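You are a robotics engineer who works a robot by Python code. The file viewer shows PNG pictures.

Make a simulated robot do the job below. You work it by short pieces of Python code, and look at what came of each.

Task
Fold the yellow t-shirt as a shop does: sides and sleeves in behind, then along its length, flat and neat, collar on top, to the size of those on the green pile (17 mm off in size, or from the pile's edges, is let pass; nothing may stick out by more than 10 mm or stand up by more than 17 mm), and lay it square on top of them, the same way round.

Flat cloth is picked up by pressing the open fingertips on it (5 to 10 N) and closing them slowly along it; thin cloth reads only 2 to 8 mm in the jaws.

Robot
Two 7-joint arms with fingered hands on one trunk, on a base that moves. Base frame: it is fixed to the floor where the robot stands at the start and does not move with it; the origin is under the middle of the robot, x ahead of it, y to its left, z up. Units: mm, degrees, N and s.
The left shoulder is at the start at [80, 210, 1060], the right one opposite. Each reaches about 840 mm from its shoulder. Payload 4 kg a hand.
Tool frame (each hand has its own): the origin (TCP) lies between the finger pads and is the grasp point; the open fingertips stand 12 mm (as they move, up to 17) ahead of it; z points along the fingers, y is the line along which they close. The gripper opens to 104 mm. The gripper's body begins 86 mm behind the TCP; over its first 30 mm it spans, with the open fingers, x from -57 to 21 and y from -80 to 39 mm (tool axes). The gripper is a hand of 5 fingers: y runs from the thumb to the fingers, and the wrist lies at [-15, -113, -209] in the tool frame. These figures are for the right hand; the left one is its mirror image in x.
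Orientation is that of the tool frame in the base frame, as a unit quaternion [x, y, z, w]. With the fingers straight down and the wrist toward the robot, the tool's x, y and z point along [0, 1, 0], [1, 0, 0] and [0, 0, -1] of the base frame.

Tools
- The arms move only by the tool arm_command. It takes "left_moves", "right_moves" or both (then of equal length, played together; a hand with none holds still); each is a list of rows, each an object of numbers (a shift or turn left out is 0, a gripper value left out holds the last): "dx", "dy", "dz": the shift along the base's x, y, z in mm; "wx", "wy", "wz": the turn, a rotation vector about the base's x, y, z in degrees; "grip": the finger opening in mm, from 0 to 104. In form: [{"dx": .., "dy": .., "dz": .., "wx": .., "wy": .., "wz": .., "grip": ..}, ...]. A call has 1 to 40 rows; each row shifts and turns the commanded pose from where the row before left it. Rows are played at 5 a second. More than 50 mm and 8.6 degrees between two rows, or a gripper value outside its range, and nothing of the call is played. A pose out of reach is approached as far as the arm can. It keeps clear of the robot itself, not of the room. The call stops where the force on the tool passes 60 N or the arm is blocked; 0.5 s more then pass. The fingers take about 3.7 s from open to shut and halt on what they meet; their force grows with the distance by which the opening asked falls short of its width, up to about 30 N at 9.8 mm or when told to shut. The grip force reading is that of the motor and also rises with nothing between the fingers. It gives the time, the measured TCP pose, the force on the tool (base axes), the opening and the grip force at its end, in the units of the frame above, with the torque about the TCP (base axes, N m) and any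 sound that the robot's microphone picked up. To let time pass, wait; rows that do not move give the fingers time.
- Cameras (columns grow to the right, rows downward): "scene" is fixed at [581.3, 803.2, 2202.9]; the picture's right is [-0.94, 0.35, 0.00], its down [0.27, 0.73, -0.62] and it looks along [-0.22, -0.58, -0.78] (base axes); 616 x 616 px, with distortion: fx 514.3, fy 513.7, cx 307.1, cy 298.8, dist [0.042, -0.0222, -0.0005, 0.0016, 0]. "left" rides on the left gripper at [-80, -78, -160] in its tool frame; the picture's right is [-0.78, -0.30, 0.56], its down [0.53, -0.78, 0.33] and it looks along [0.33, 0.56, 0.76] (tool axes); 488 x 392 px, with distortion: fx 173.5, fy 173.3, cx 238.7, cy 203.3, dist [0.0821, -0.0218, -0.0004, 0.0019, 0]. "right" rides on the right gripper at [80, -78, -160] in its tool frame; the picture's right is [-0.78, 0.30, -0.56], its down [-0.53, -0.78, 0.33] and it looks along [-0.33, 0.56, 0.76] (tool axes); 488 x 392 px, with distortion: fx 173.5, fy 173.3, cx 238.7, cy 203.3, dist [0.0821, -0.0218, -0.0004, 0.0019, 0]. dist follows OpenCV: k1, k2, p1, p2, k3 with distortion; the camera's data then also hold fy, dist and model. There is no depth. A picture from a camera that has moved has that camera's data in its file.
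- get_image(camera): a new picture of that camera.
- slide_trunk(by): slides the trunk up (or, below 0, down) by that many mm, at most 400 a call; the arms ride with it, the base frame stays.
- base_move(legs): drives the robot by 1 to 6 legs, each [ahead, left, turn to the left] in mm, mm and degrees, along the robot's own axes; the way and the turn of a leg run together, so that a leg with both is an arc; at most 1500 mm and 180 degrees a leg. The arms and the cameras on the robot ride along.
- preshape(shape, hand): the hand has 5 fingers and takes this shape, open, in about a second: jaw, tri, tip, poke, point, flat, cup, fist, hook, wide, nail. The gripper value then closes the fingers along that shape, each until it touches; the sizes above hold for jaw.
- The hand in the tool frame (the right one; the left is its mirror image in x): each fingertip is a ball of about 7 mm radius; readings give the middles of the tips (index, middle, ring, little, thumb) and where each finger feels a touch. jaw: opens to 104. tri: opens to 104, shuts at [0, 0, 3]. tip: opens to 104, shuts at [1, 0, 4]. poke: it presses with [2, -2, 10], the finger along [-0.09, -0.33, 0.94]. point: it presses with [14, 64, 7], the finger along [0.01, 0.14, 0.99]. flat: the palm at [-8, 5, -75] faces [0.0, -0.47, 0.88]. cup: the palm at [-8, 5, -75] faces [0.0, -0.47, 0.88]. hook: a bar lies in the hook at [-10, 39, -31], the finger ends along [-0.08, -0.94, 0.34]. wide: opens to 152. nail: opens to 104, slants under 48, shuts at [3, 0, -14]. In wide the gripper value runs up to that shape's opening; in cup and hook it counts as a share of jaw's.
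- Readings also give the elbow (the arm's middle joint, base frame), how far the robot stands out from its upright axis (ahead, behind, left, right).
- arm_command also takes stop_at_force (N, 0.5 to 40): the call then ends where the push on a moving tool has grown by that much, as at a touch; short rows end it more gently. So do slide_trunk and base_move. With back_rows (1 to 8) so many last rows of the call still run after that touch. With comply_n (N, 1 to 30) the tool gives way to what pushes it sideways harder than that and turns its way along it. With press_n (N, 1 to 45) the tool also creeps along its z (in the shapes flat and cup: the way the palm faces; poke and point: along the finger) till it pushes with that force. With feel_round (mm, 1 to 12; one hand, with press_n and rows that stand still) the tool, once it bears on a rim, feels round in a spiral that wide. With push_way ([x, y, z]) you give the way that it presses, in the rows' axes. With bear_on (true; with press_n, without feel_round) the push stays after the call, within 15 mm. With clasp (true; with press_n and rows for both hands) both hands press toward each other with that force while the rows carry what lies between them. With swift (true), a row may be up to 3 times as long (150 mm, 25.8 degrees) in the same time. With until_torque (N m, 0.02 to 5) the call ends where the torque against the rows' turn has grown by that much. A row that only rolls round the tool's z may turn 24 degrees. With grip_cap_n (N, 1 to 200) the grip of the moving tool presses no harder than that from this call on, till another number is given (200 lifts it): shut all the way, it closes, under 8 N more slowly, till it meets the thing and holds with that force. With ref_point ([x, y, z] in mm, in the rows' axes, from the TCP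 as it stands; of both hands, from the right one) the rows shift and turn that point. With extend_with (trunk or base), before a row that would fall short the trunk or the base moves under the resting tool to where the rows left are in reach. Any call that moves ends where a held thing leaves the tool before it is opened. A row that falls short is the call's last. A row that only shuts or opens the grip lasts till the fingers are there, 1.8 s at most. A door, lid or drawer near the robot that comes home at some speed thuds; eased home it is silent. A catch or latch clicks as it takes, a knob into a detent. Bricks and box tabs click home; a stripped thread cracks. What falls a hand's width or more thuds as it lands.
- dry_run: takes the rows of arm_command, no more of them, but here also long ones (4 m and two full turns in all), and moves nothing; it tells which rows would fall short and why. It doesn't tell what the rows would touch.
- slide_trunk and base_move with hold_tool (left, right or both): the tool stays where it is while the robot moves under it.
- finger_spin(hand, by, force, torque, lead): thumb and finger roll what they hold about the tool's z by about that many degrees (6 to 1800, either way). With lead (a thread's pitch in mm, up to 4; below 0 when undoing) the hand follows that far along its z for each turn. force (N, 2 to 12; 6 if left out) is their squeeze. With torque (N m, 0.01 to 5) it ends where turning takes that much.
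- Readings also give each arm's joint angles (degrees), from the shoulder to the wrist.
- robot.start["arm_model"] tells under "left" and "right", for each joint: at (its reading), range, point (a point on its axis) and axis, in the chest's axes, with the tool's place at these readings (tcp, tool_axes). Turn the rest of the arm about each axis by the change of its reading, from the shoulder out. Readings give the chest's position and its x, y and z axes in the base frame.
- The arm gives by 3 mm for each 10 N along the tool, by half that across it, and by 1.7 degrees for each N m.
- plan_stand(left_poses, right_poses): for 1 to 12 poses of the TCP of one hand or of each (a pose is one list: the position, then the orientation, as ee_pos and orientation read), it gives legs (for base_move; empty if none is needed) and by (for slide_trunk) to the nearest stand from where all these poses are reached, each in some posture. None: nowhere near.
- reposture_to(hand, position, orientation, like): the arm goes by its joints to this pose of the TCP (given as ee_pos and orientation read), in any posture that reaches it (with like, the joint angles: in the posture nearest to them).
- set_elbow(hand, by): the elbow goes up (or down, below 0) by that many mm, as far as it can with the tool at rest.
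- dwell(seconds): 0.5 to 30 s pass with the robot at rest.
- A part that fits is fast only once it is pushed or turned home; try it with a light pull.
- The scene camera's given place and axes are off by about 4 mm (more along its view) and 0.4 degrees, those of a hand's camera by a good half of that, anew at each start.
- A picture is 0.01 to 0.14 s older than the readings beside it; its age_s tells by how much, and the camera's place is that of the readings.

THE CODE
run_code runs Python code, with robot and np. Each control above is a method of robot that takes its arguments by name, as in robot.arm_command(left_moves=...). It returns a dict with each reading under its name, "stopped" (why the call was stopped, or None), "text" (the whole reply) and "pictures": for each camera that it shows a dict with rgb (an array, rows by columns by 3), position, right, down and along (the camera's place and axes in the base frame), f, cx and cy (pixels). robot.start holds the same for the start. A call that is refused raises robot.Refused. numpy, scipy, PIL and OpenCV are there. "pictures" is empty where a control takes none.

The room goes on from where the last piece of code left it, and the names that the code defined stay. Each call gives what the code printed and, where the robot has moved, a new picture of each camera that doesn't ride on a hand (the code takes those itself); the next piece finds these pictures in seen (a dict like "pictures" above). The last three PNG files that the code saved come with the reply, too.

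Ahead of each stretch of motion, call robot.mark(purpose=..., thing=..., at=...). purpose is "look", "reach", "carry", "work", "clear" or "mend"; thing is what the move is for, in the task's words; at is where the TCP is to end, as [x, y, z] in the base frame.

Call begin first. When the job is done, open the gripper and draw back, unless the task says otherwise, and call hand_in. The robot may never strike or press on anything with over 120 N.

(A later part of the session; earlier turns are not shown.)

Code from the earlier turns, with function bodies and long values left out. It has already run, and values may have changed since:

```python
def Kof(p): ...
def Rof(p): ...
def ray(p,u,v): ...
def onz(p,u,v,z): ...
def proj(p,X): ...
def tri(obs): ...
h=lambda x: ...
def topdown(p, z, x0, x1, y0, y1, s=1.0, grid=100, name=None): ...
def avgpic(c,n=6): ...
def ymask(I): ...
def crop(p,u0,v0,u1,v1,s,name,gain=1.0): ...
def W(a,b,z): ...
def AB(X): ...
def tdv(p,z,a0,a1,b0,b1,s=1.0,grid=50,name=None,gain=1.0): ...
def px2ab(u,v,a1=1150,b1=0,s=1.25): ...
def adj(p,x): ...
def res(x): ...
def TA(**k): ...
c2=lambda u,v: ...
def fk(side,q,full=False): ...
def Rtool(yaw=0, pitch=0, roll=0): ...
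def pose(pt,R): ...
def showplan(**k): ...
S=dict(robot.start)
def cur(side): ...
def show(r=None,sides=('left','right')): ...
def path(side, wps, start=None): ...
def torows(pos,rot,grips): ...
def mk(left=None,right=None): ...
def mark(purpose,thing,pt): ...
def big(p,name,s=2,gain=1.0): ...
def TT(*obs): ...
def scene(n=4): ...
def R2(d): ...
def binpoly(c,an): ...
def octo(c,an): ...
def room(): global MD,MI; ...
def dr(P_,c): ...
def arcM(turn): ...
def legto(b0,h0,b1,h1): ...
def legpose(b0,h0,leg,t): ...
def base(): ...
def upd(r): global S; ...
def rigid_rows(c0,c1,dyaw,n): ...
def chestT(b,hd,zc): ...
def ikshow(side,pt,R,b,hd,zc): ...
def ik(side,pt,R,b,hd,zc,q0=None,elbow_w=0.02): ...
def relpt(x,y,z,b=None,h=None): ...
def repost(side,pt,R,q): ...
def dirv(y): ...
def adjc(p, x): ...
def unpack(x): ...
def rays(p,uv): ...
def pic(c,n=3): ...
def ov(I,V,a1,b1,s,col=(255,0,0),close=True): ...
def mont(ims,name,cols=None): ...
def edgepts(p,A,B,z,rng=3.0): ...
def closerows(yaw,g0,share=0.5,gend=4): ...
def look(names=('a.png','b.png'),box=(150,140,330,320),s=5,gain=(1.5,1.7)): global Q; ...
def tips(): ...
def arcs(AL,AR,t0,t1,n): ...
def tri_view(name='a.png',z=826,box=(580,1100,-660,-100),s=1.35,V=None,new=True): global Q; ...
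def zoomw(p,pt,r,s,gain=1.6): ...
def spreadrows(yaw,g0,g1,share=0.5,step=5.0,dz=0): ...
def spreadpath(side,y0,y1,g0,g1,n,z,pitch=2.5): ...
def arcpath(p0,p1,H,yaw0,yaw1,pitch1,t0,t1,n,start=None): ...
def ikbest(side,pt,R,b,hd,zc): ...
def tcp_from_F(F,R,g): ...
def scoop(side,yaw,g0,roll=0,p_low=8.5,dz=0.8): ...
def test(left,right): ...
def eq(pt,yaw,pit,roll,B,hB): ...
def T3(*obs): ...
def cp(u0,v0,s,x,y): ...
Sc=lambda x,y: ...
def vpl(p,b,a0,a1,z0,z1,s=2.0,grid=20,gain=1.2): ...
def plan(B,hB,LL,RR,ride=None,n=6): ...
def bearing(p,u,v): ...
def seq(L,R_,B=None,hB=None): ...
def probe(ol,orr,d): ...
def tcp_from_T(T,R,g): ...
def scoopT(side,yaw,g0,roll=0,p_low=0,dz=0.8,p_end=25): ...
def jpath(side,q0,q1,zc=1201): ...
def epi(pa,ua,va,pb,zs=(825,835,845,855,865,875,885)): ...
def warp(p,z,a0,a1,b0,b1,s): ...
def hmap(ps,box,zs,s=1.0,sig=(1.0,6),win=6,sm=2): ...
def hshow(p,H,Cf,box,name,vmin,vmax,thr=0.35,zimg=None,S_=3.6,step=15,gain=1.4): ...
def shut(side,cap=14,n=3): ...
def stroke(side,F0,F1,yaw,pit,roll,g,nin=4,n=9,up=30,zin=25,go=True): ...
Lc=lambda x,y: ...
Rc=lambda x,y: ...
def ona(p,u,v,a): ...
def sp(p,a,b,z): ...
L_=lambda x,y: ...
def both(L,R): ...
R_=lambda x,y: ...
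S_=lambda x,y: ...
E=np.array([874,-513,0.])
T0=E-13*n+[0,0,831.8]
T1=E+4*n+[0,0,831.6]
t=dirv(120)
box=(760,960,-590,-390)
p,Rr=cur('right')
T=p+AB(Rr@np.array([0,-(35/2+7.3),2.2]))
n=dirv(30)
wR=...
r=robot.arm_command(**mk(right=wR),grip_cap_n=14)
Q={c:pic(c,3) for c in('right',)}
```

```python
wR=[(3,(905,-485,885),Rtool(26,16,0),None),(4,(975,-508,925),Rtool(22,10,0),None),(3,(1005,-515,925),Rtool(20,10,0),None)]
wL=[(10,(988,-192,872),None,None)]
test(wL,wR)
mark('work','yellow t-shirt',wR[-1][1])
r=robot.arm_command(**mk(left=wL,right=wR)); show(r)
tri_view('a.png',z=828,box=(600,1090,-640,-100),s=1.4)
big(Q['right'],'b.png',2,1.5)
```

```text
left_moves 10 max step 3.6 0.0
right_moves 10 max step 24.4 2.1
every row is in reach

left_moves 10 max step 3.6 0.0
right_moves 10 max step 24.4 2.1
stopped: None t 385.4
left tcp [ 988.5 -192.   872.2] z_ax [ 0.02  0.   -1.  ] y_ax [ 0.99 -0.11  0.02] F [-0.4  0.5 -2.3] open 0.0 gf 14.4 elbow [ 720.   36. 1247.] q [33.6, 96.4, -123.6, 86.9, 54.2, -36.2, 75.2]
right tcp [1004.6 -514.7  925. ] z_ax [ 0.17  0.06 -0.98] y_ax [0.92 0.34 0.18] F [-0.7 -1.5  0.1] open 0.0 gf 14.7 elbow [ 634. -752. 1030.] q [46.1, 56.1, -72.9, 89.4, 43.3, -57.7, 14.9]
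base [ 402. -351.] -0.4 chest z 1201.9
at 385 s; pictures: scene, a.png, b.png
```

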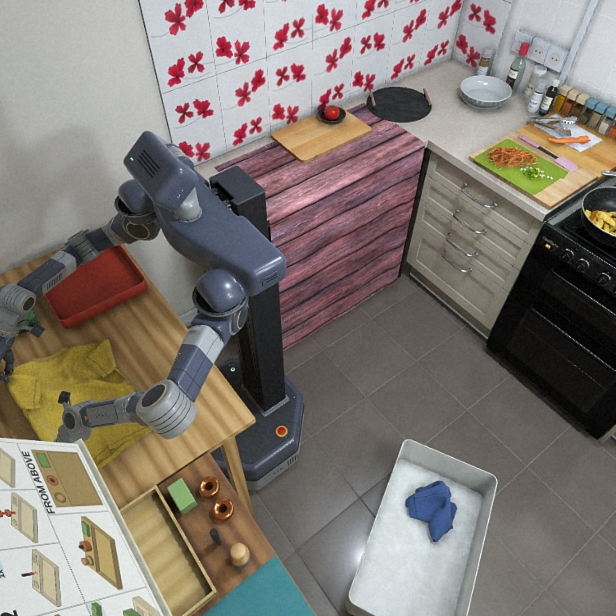

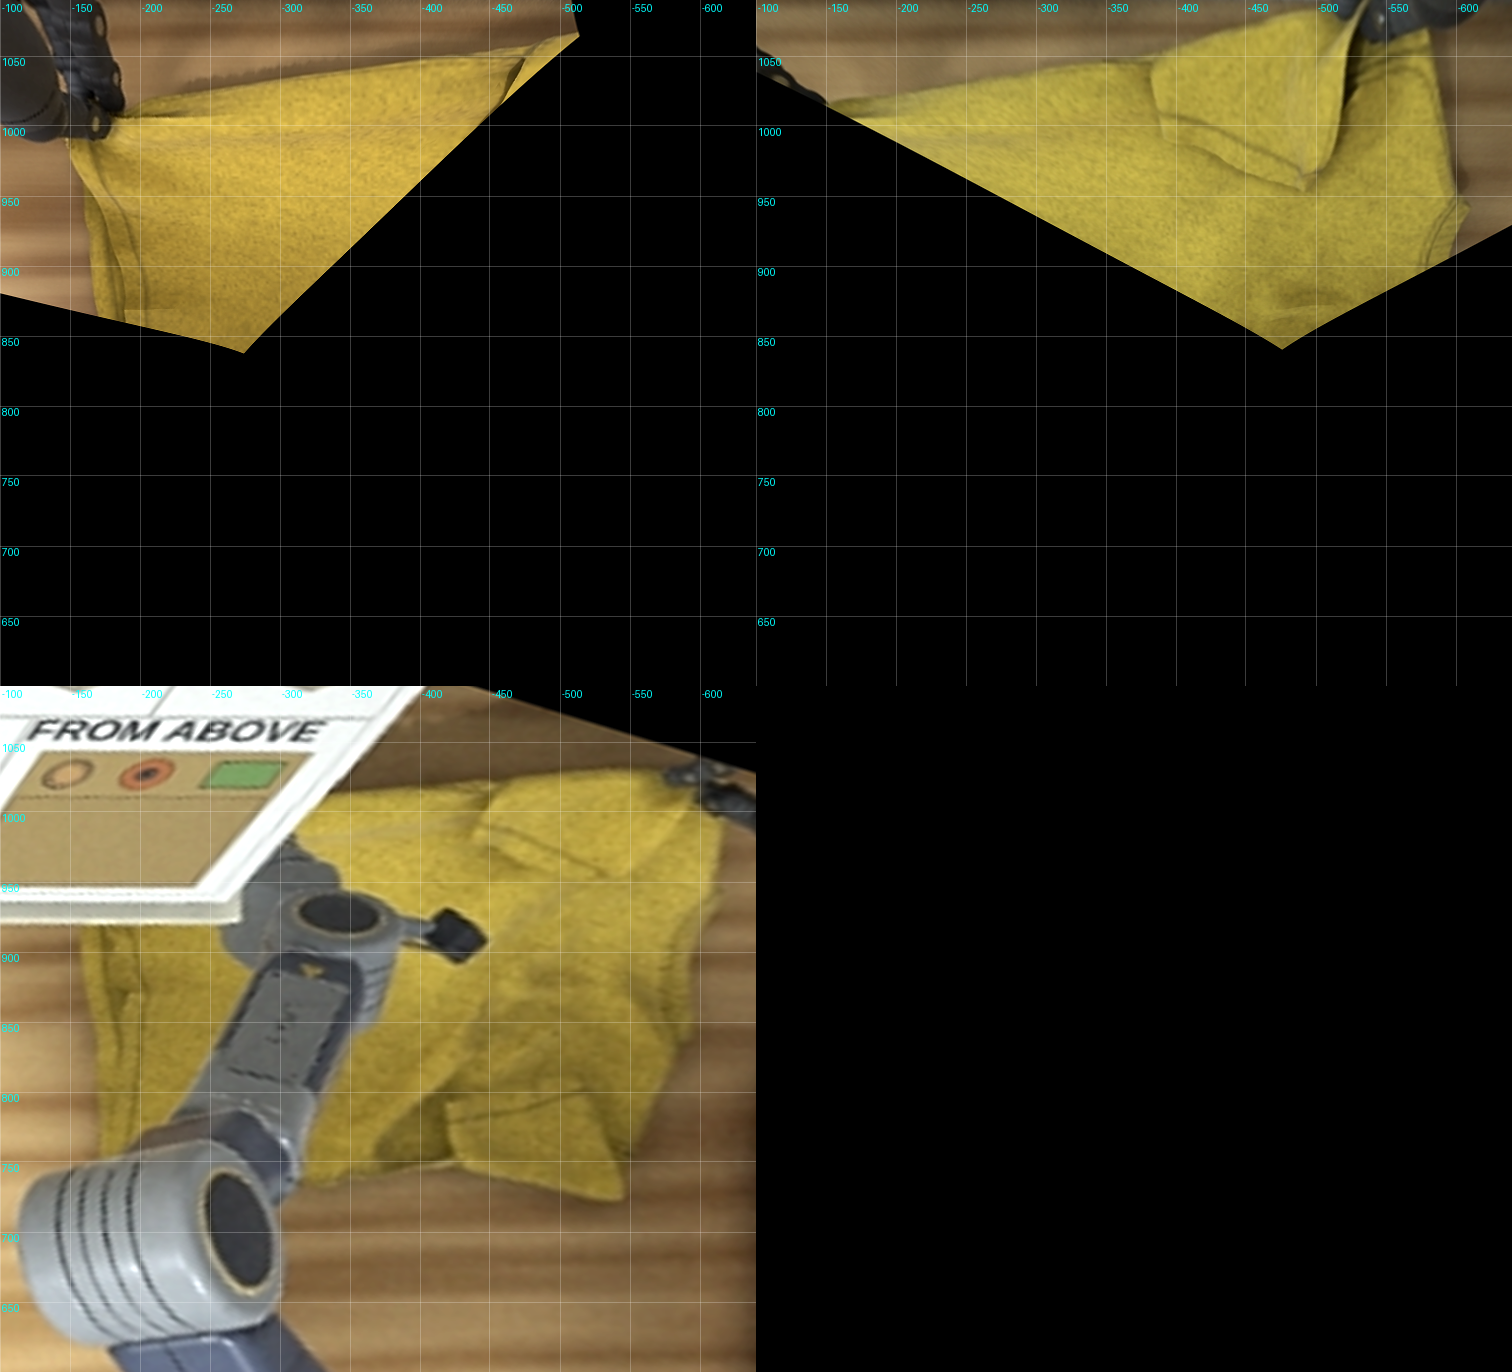

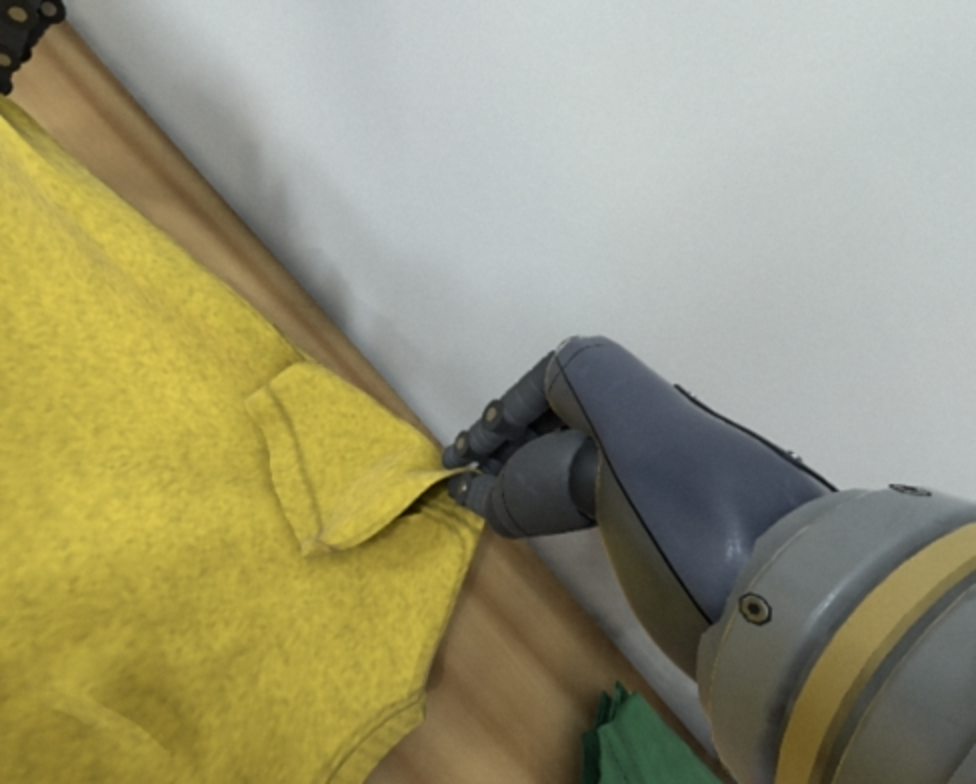

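```python
wR=[(4,(950,-518,932),Rtool(30,10,0),None),(4,(893,-520,895),Rtool(42,10,0),None)]
wL=[(4,(968,-190,880),Rtool(-3,-3,0),None),(4,(940,-188,862),Rtool(0,-8,0),None)]
test(wL,wR)
mark('work','yellow t-shirt',wR[-1][1])
r=robot.arm_command(**mk(left=wL,right=wR)); show(r)
tri_view('a.png',z=828,box=(660,1090,-640,-100),s=1.5)
big(Q['right'],'b.png',2,1.5); big(Q['left'],'c.png',2,1.4)
```

```text
left_moves 8 max step 10.5 1.5
right_moves 8 max step 20.2 3.0
every row is in reach

left_moves 8 max step 10.5 1.5
right_moves 8 max step 20.2 3.0
stopped: None t 387.6
left tcp [ 939.3 -188.1  861.9] z_ax [-0.13  0.   -0.99] y_ax [ 0.99  0.   -0.13] F [-0.9  0.1 -1.2] open 0.0 gf 14.0 elbow [ 718.   35. 1255.] q [33.8, 98.1, -124.0, 91.4, 63.7, -43.0, 76.1]
right tcp [ 893.  -520.2  895. ] z_ax [ 0.13  0.12 -0.98] y_ax [0.73 0.66 0.17] F [-0.4 -0.6 -0.2] open 0.0 gf 14.0 elbow [ 541. -779. 1005.] q [68.8, 49.3, -84.8, 103.4, 62.9, -56.9, -16.3]
base [ 402. -351.] -0.4 chest z 1201.8
at 388 s; pictures: scene, a.png, b.png, c.png
```

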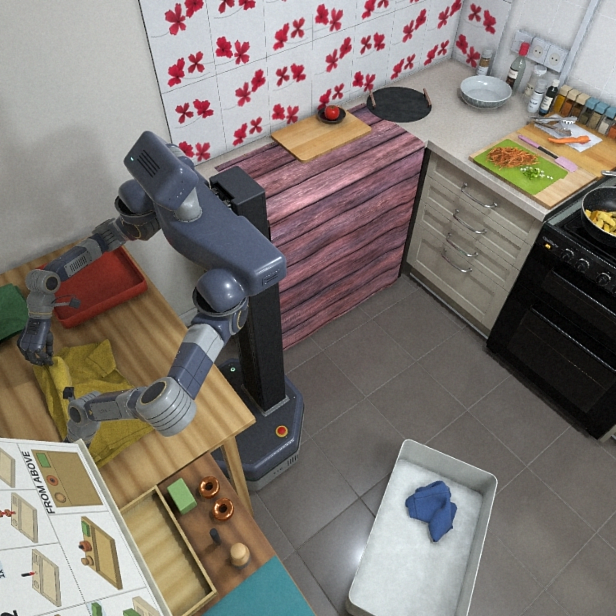

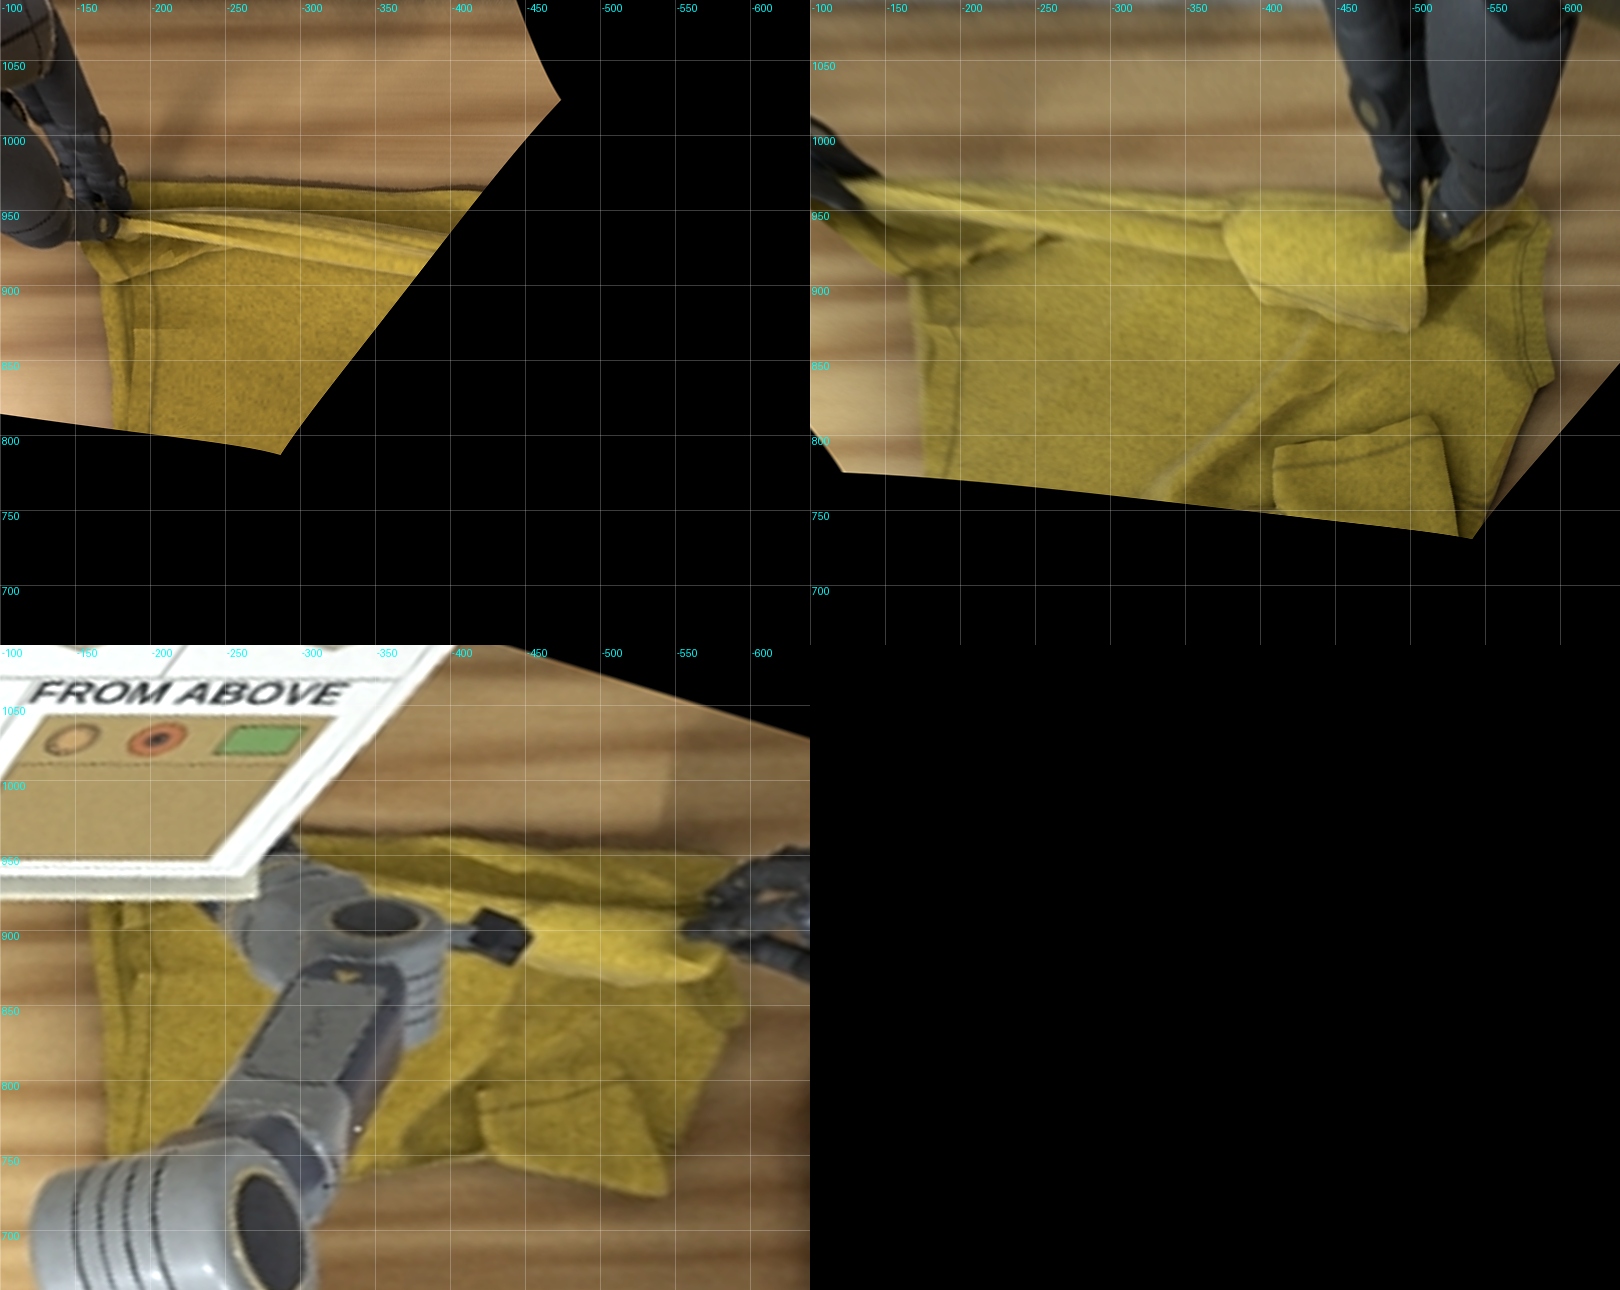

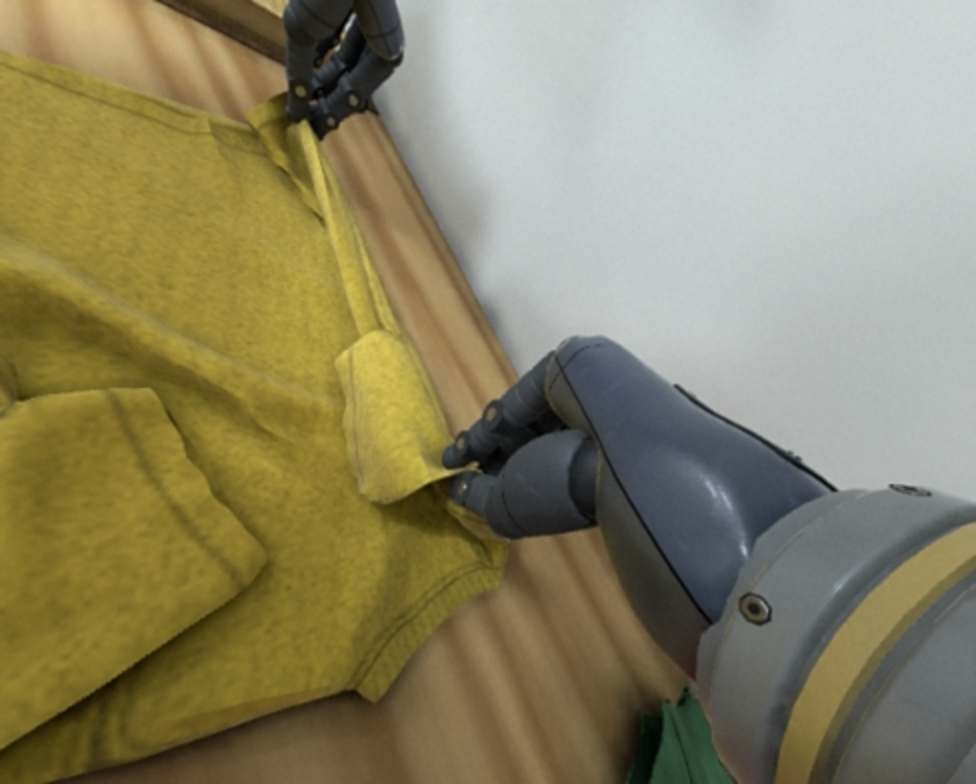

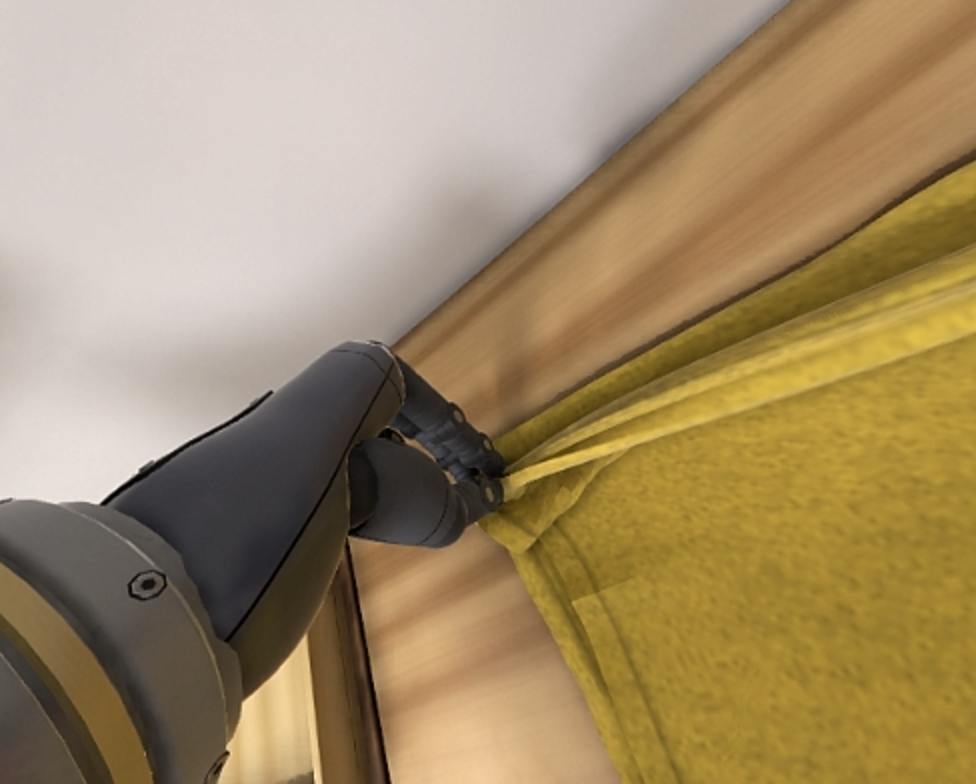

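```python
Q={c:pic(c,5) for c in('left','right','scene')}
crop(Q['right'],150,150,270,290,7,'a.png',1.6)
u=proj(Q['scene'],W(880,-470,860)[None])[0]; u0,v0=int(u[0])-35,int(u[1])-35
crop(Q['scene'],u0,v0,u0+70,v0+70,14,'b.png',1.2); print(u0,v0)
crop(Q['right'],105,30,215,160,7,'c.png',1.6)
```

```text
29 340
at 388 s; pictures: a.png, b.png, c.png
```

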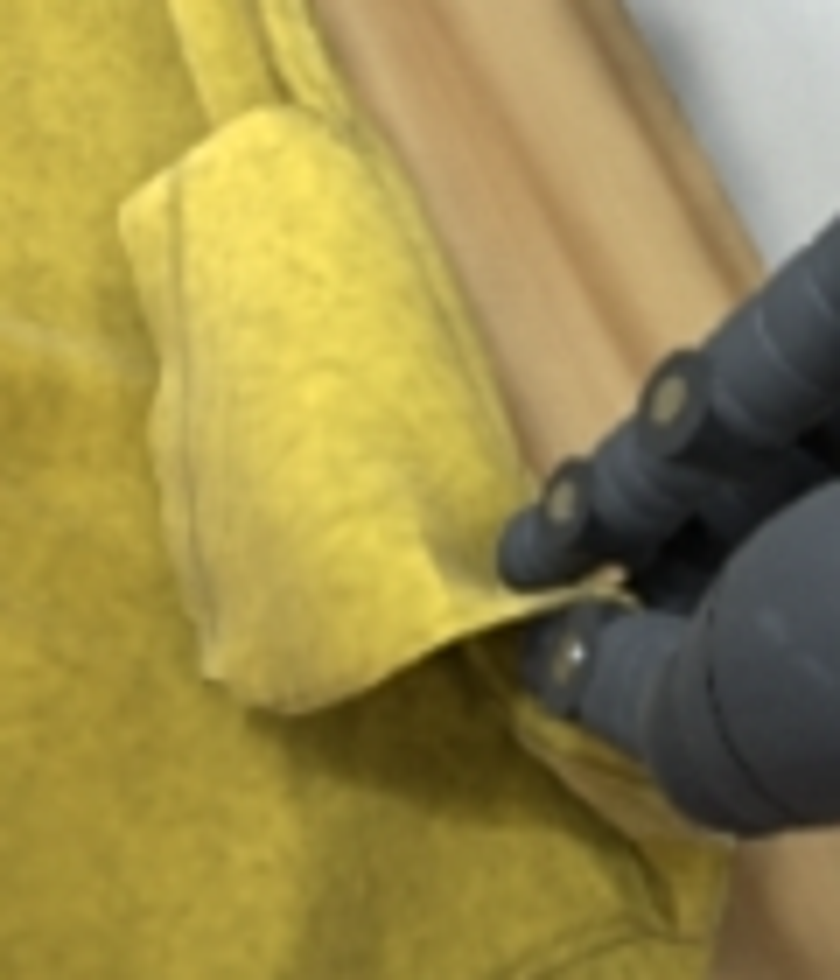

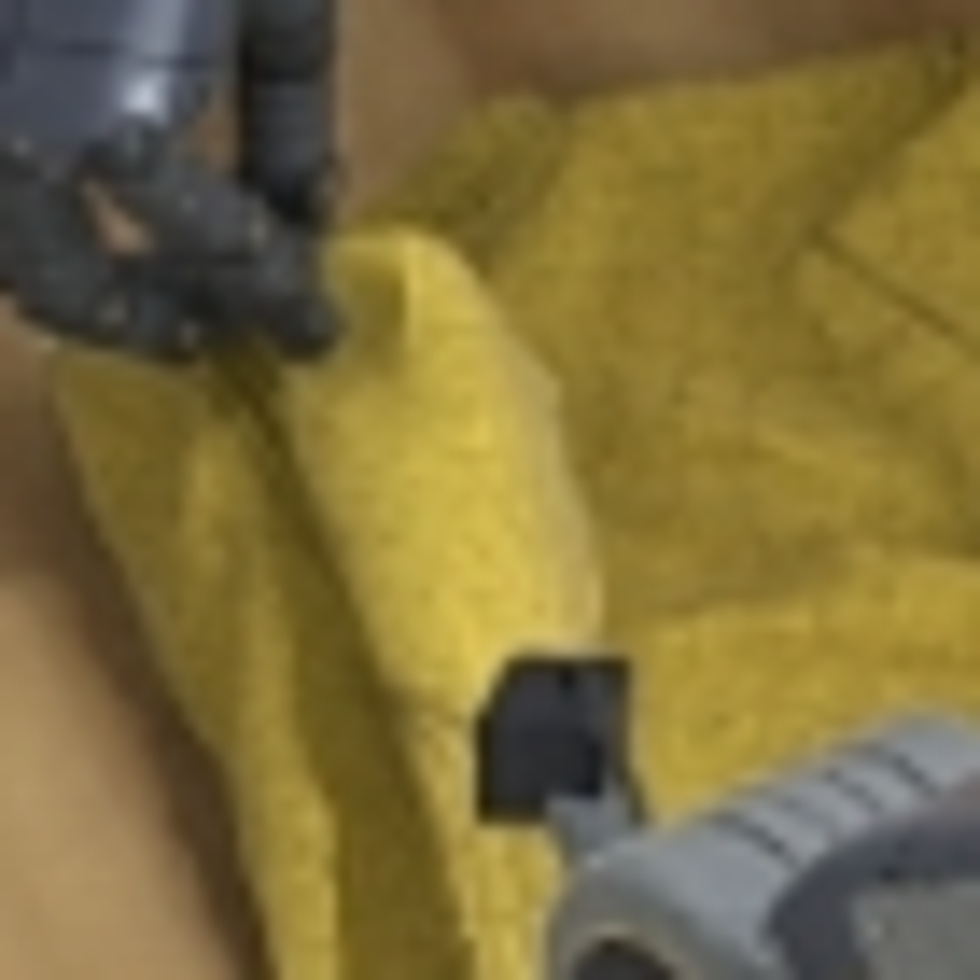

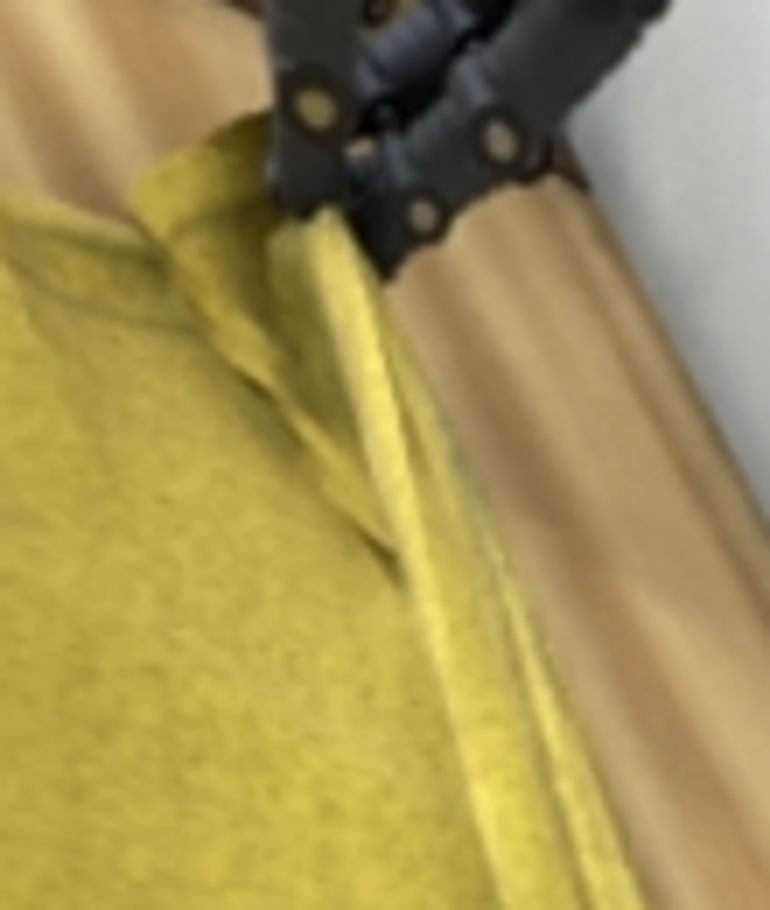

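```python
R_=lambda x,y:(Q['right'],*cp(150,150,7,x,y)); S_=lambda x,y:(Q['scene'],*cp(29,340,14,x,y))
print('cuff tip',T3(R_(208,675),S_(557,392)))
wR=[(7,(885,-522,900),Rtool(78,8,30),None)]
test(None,wR)
mark('work','yellow t-shirt',wR[-1][1])
r=robot.arm_command(**mk(right=wR)); show(r,('right',))
tri_view('a.png',z=828,box=(660,1090,-640,-100),s=1.5)
big(Q['right'],'b.png',2,1.5)
crop(Q['scene'],29,330,109,410,12,'c.png',1.2)
```

```text
cuff tip (array([ 861., -501.,  844.]), [0.7, 0.7])
right_moves 7 max step 1.7 6.7
every row is in reach
right fingertips at the last pose, as now bent (base frame): [[992.0, -228.0, 901.0], [1010.0, -227.0, 890.0], [1025.0, -228.0, 886.0], [1045.0, -225.0, 889.0], [1001.0, -237.0, 896.0]]
right_moves 7 max step 1.7 6.7
stopped: None t 389.8
right tcp [ 885.1 -522.   899.5] z_ax [-0.46  0.24 -0.86] y_ax [0.27 0.96 0.12] F [ 0.3 -1.9  0.3] open 0.0 gf 13.7 elbow [ 666. -749. 1061.] q [40.8, 63.0, -71.9, 54.4, 109.9, -92.6, -56.0]
base [ 402. -351.] -0.4 chest z 1202.6
at 390 s; pictures: scene, a.png, b.png, c.png
```

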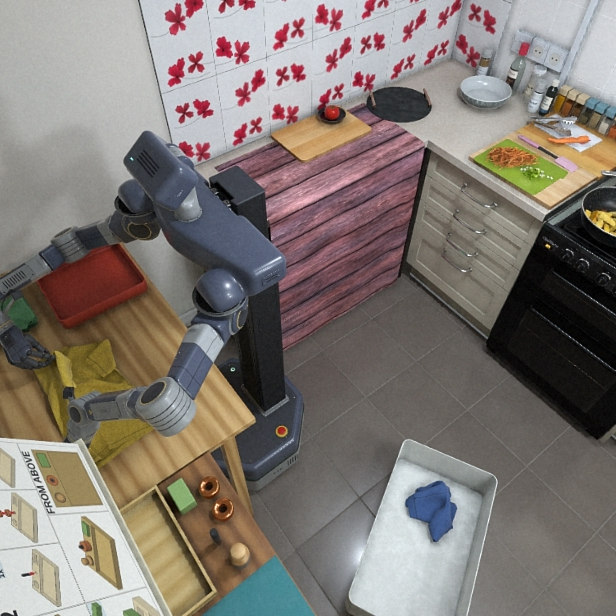

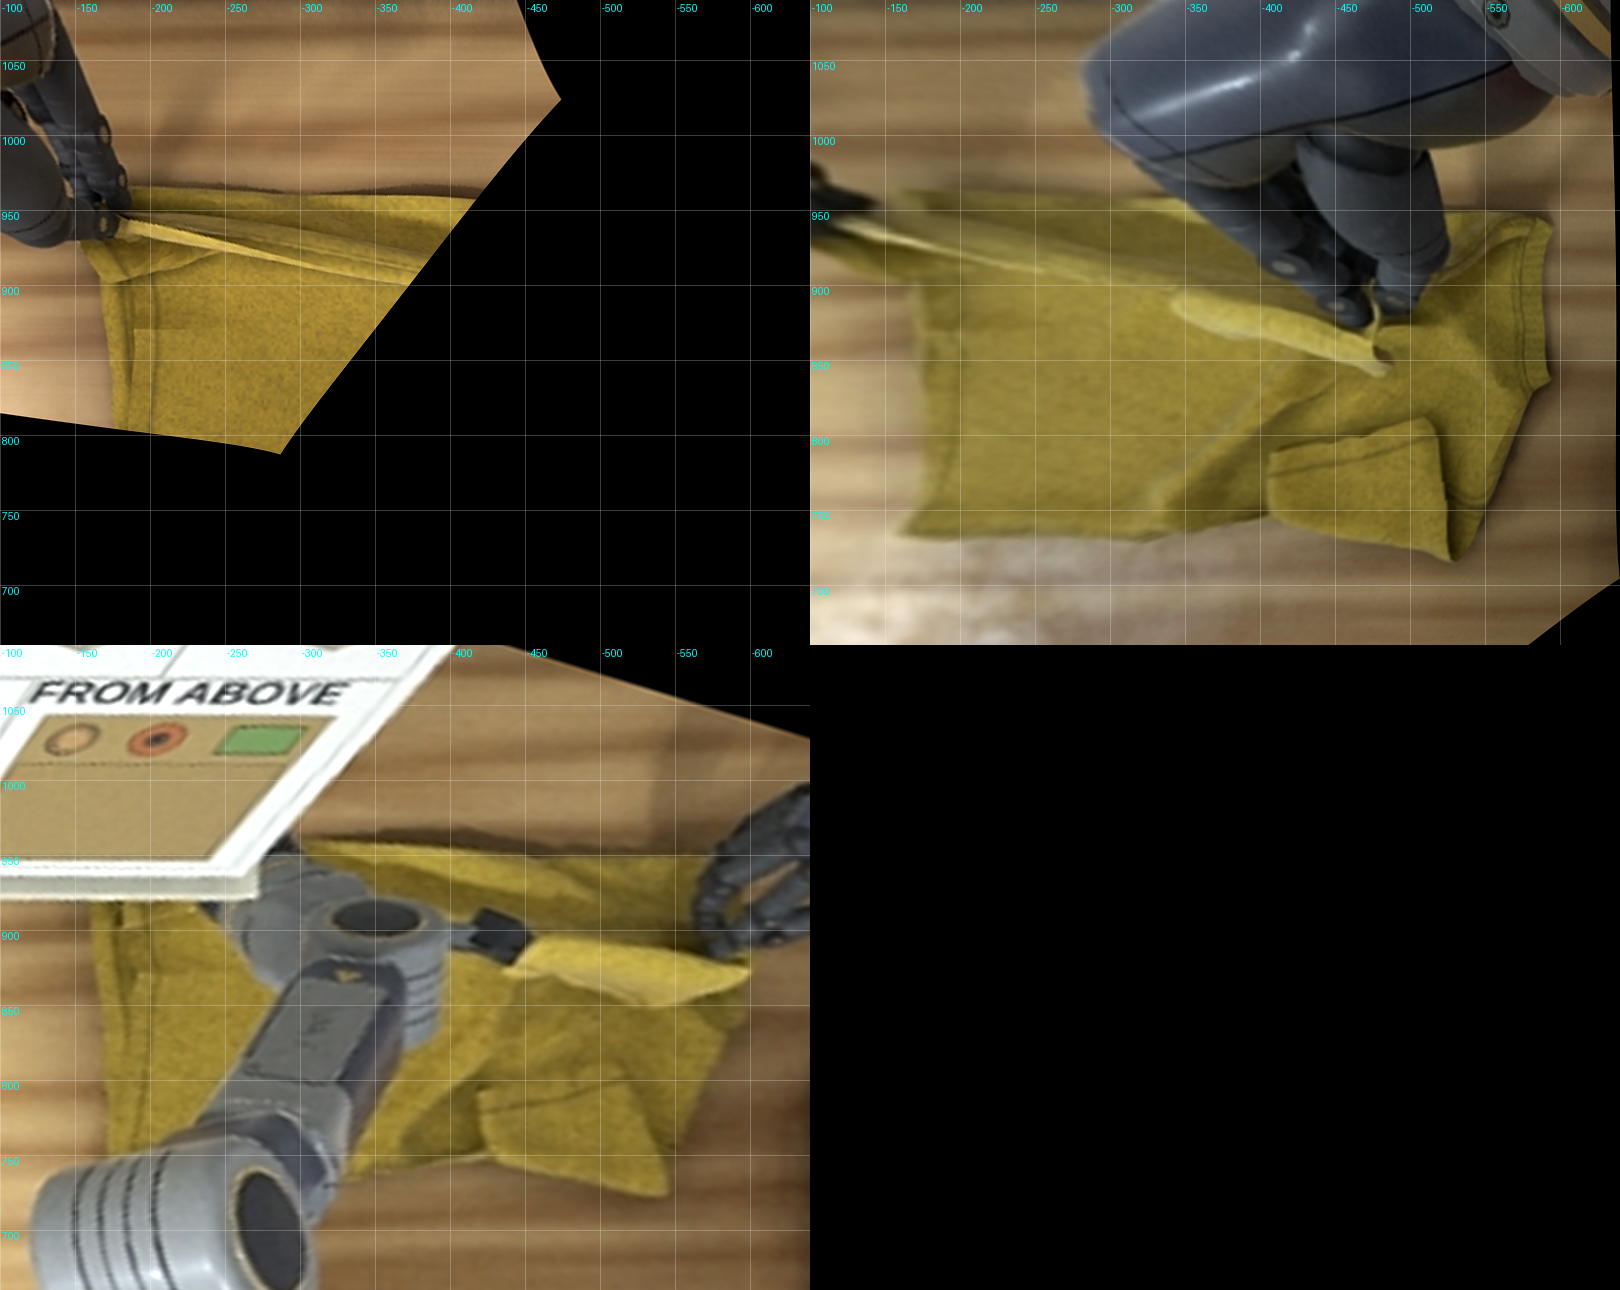

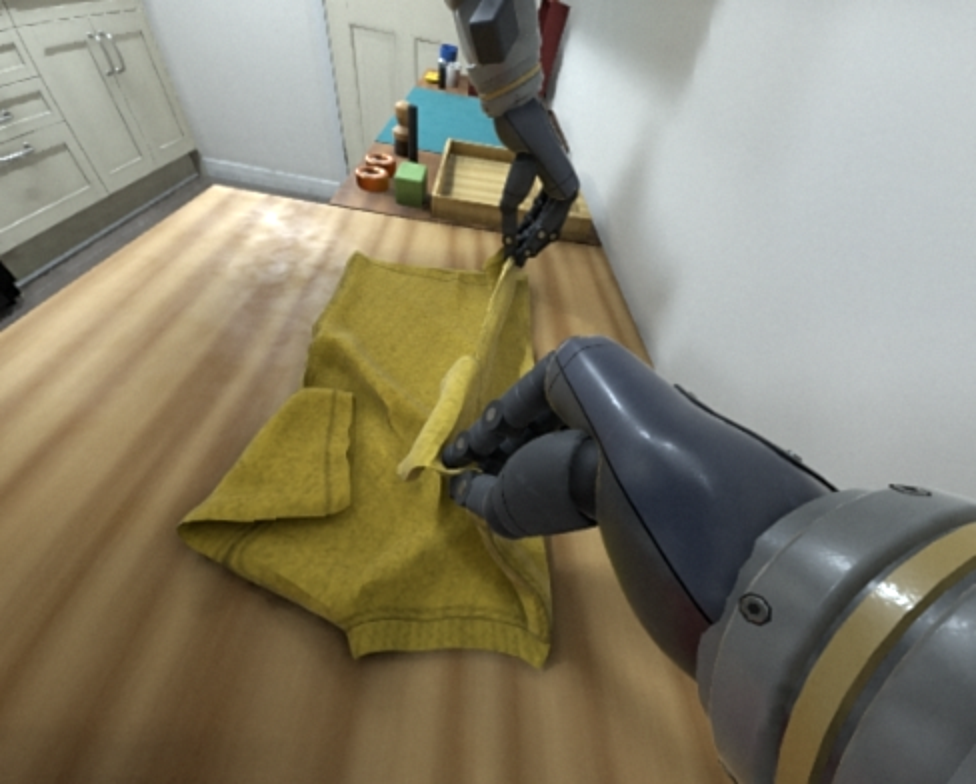

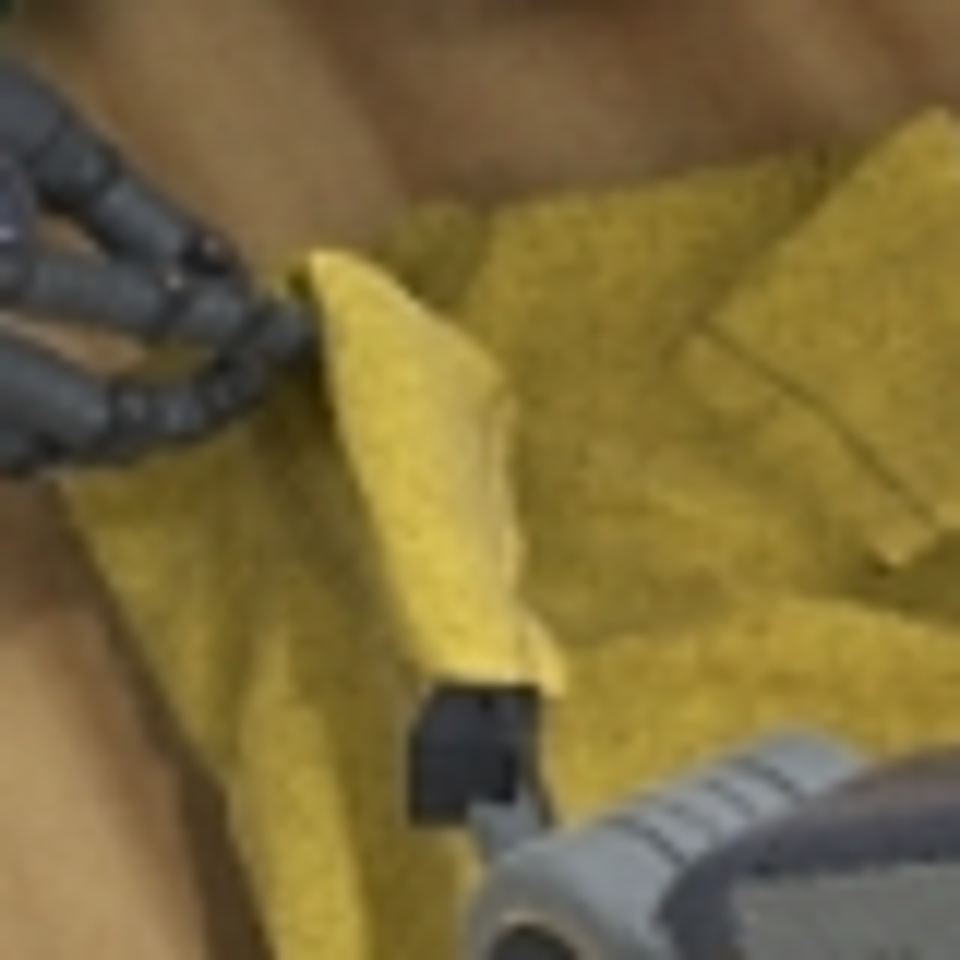

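```python
wR=[(4,(843,-520,880),Rtool(76,8,32),None),(2,(843,-520,864),Rtool(74,8,28),None),(3,(868,-521,853),Rtool(70,10,18),None),(3,(898,-522,850),Rtool(64,12,8),None)]
wL=[(6,(936,-187,856),None,None),(6,(944,-186,846),Rtool(0,-10,0),None)]
test(wL,wR)
mark('work','yellow t-shirt',wR[-1][1])
r=robot.arm_command(**mk(left=wL,right=wR)); show(r)
tri_view('a.png',z=830,box=(660,1090,-640,-100),s=1.5)
big(Q['right'],'b.png',2,1.5); big(Q['left'],'c.png',2,1.4)
```

```text
left_moves 12 max step 3.0 0.4
right_moves 12 max step 16.8 4.0
every row is in reach

left_moves 12 max step 3.0 0.4
right_moves 12 max step 16.8 4.0
stopped: None t 393.0
left tcp [ 943.5 -186.4  846.7] z_ax [-0.17 -0.   -0.98] y_ax [ 0.98 -0.   -0.17] F [-1.3 -0.7 -0.4] open 0.0 gf 14.1 elbow [ 723.   33. 1244.] q [32.8, 95.7, -124.5, 87.4, 67.4, -42.2, 71.3]
right tcp [ 898.2 -522.4  850.1] z_ax [-0.03  0.24 -0.97] y_ax [0.46 0.86 0.2 ] F [-1.2 -1.7  1. ] open 0.0 gf 14.3 elbow [ 576. -765. 1004.] q [59.4, 49.3, -77.5, 79.4, 91.0, -66.6, -54.3]
base [ 402. -351.] -0.4 chest z 1202.4
at 393 s; pictures: scene, a.png, b.png, c.png
```

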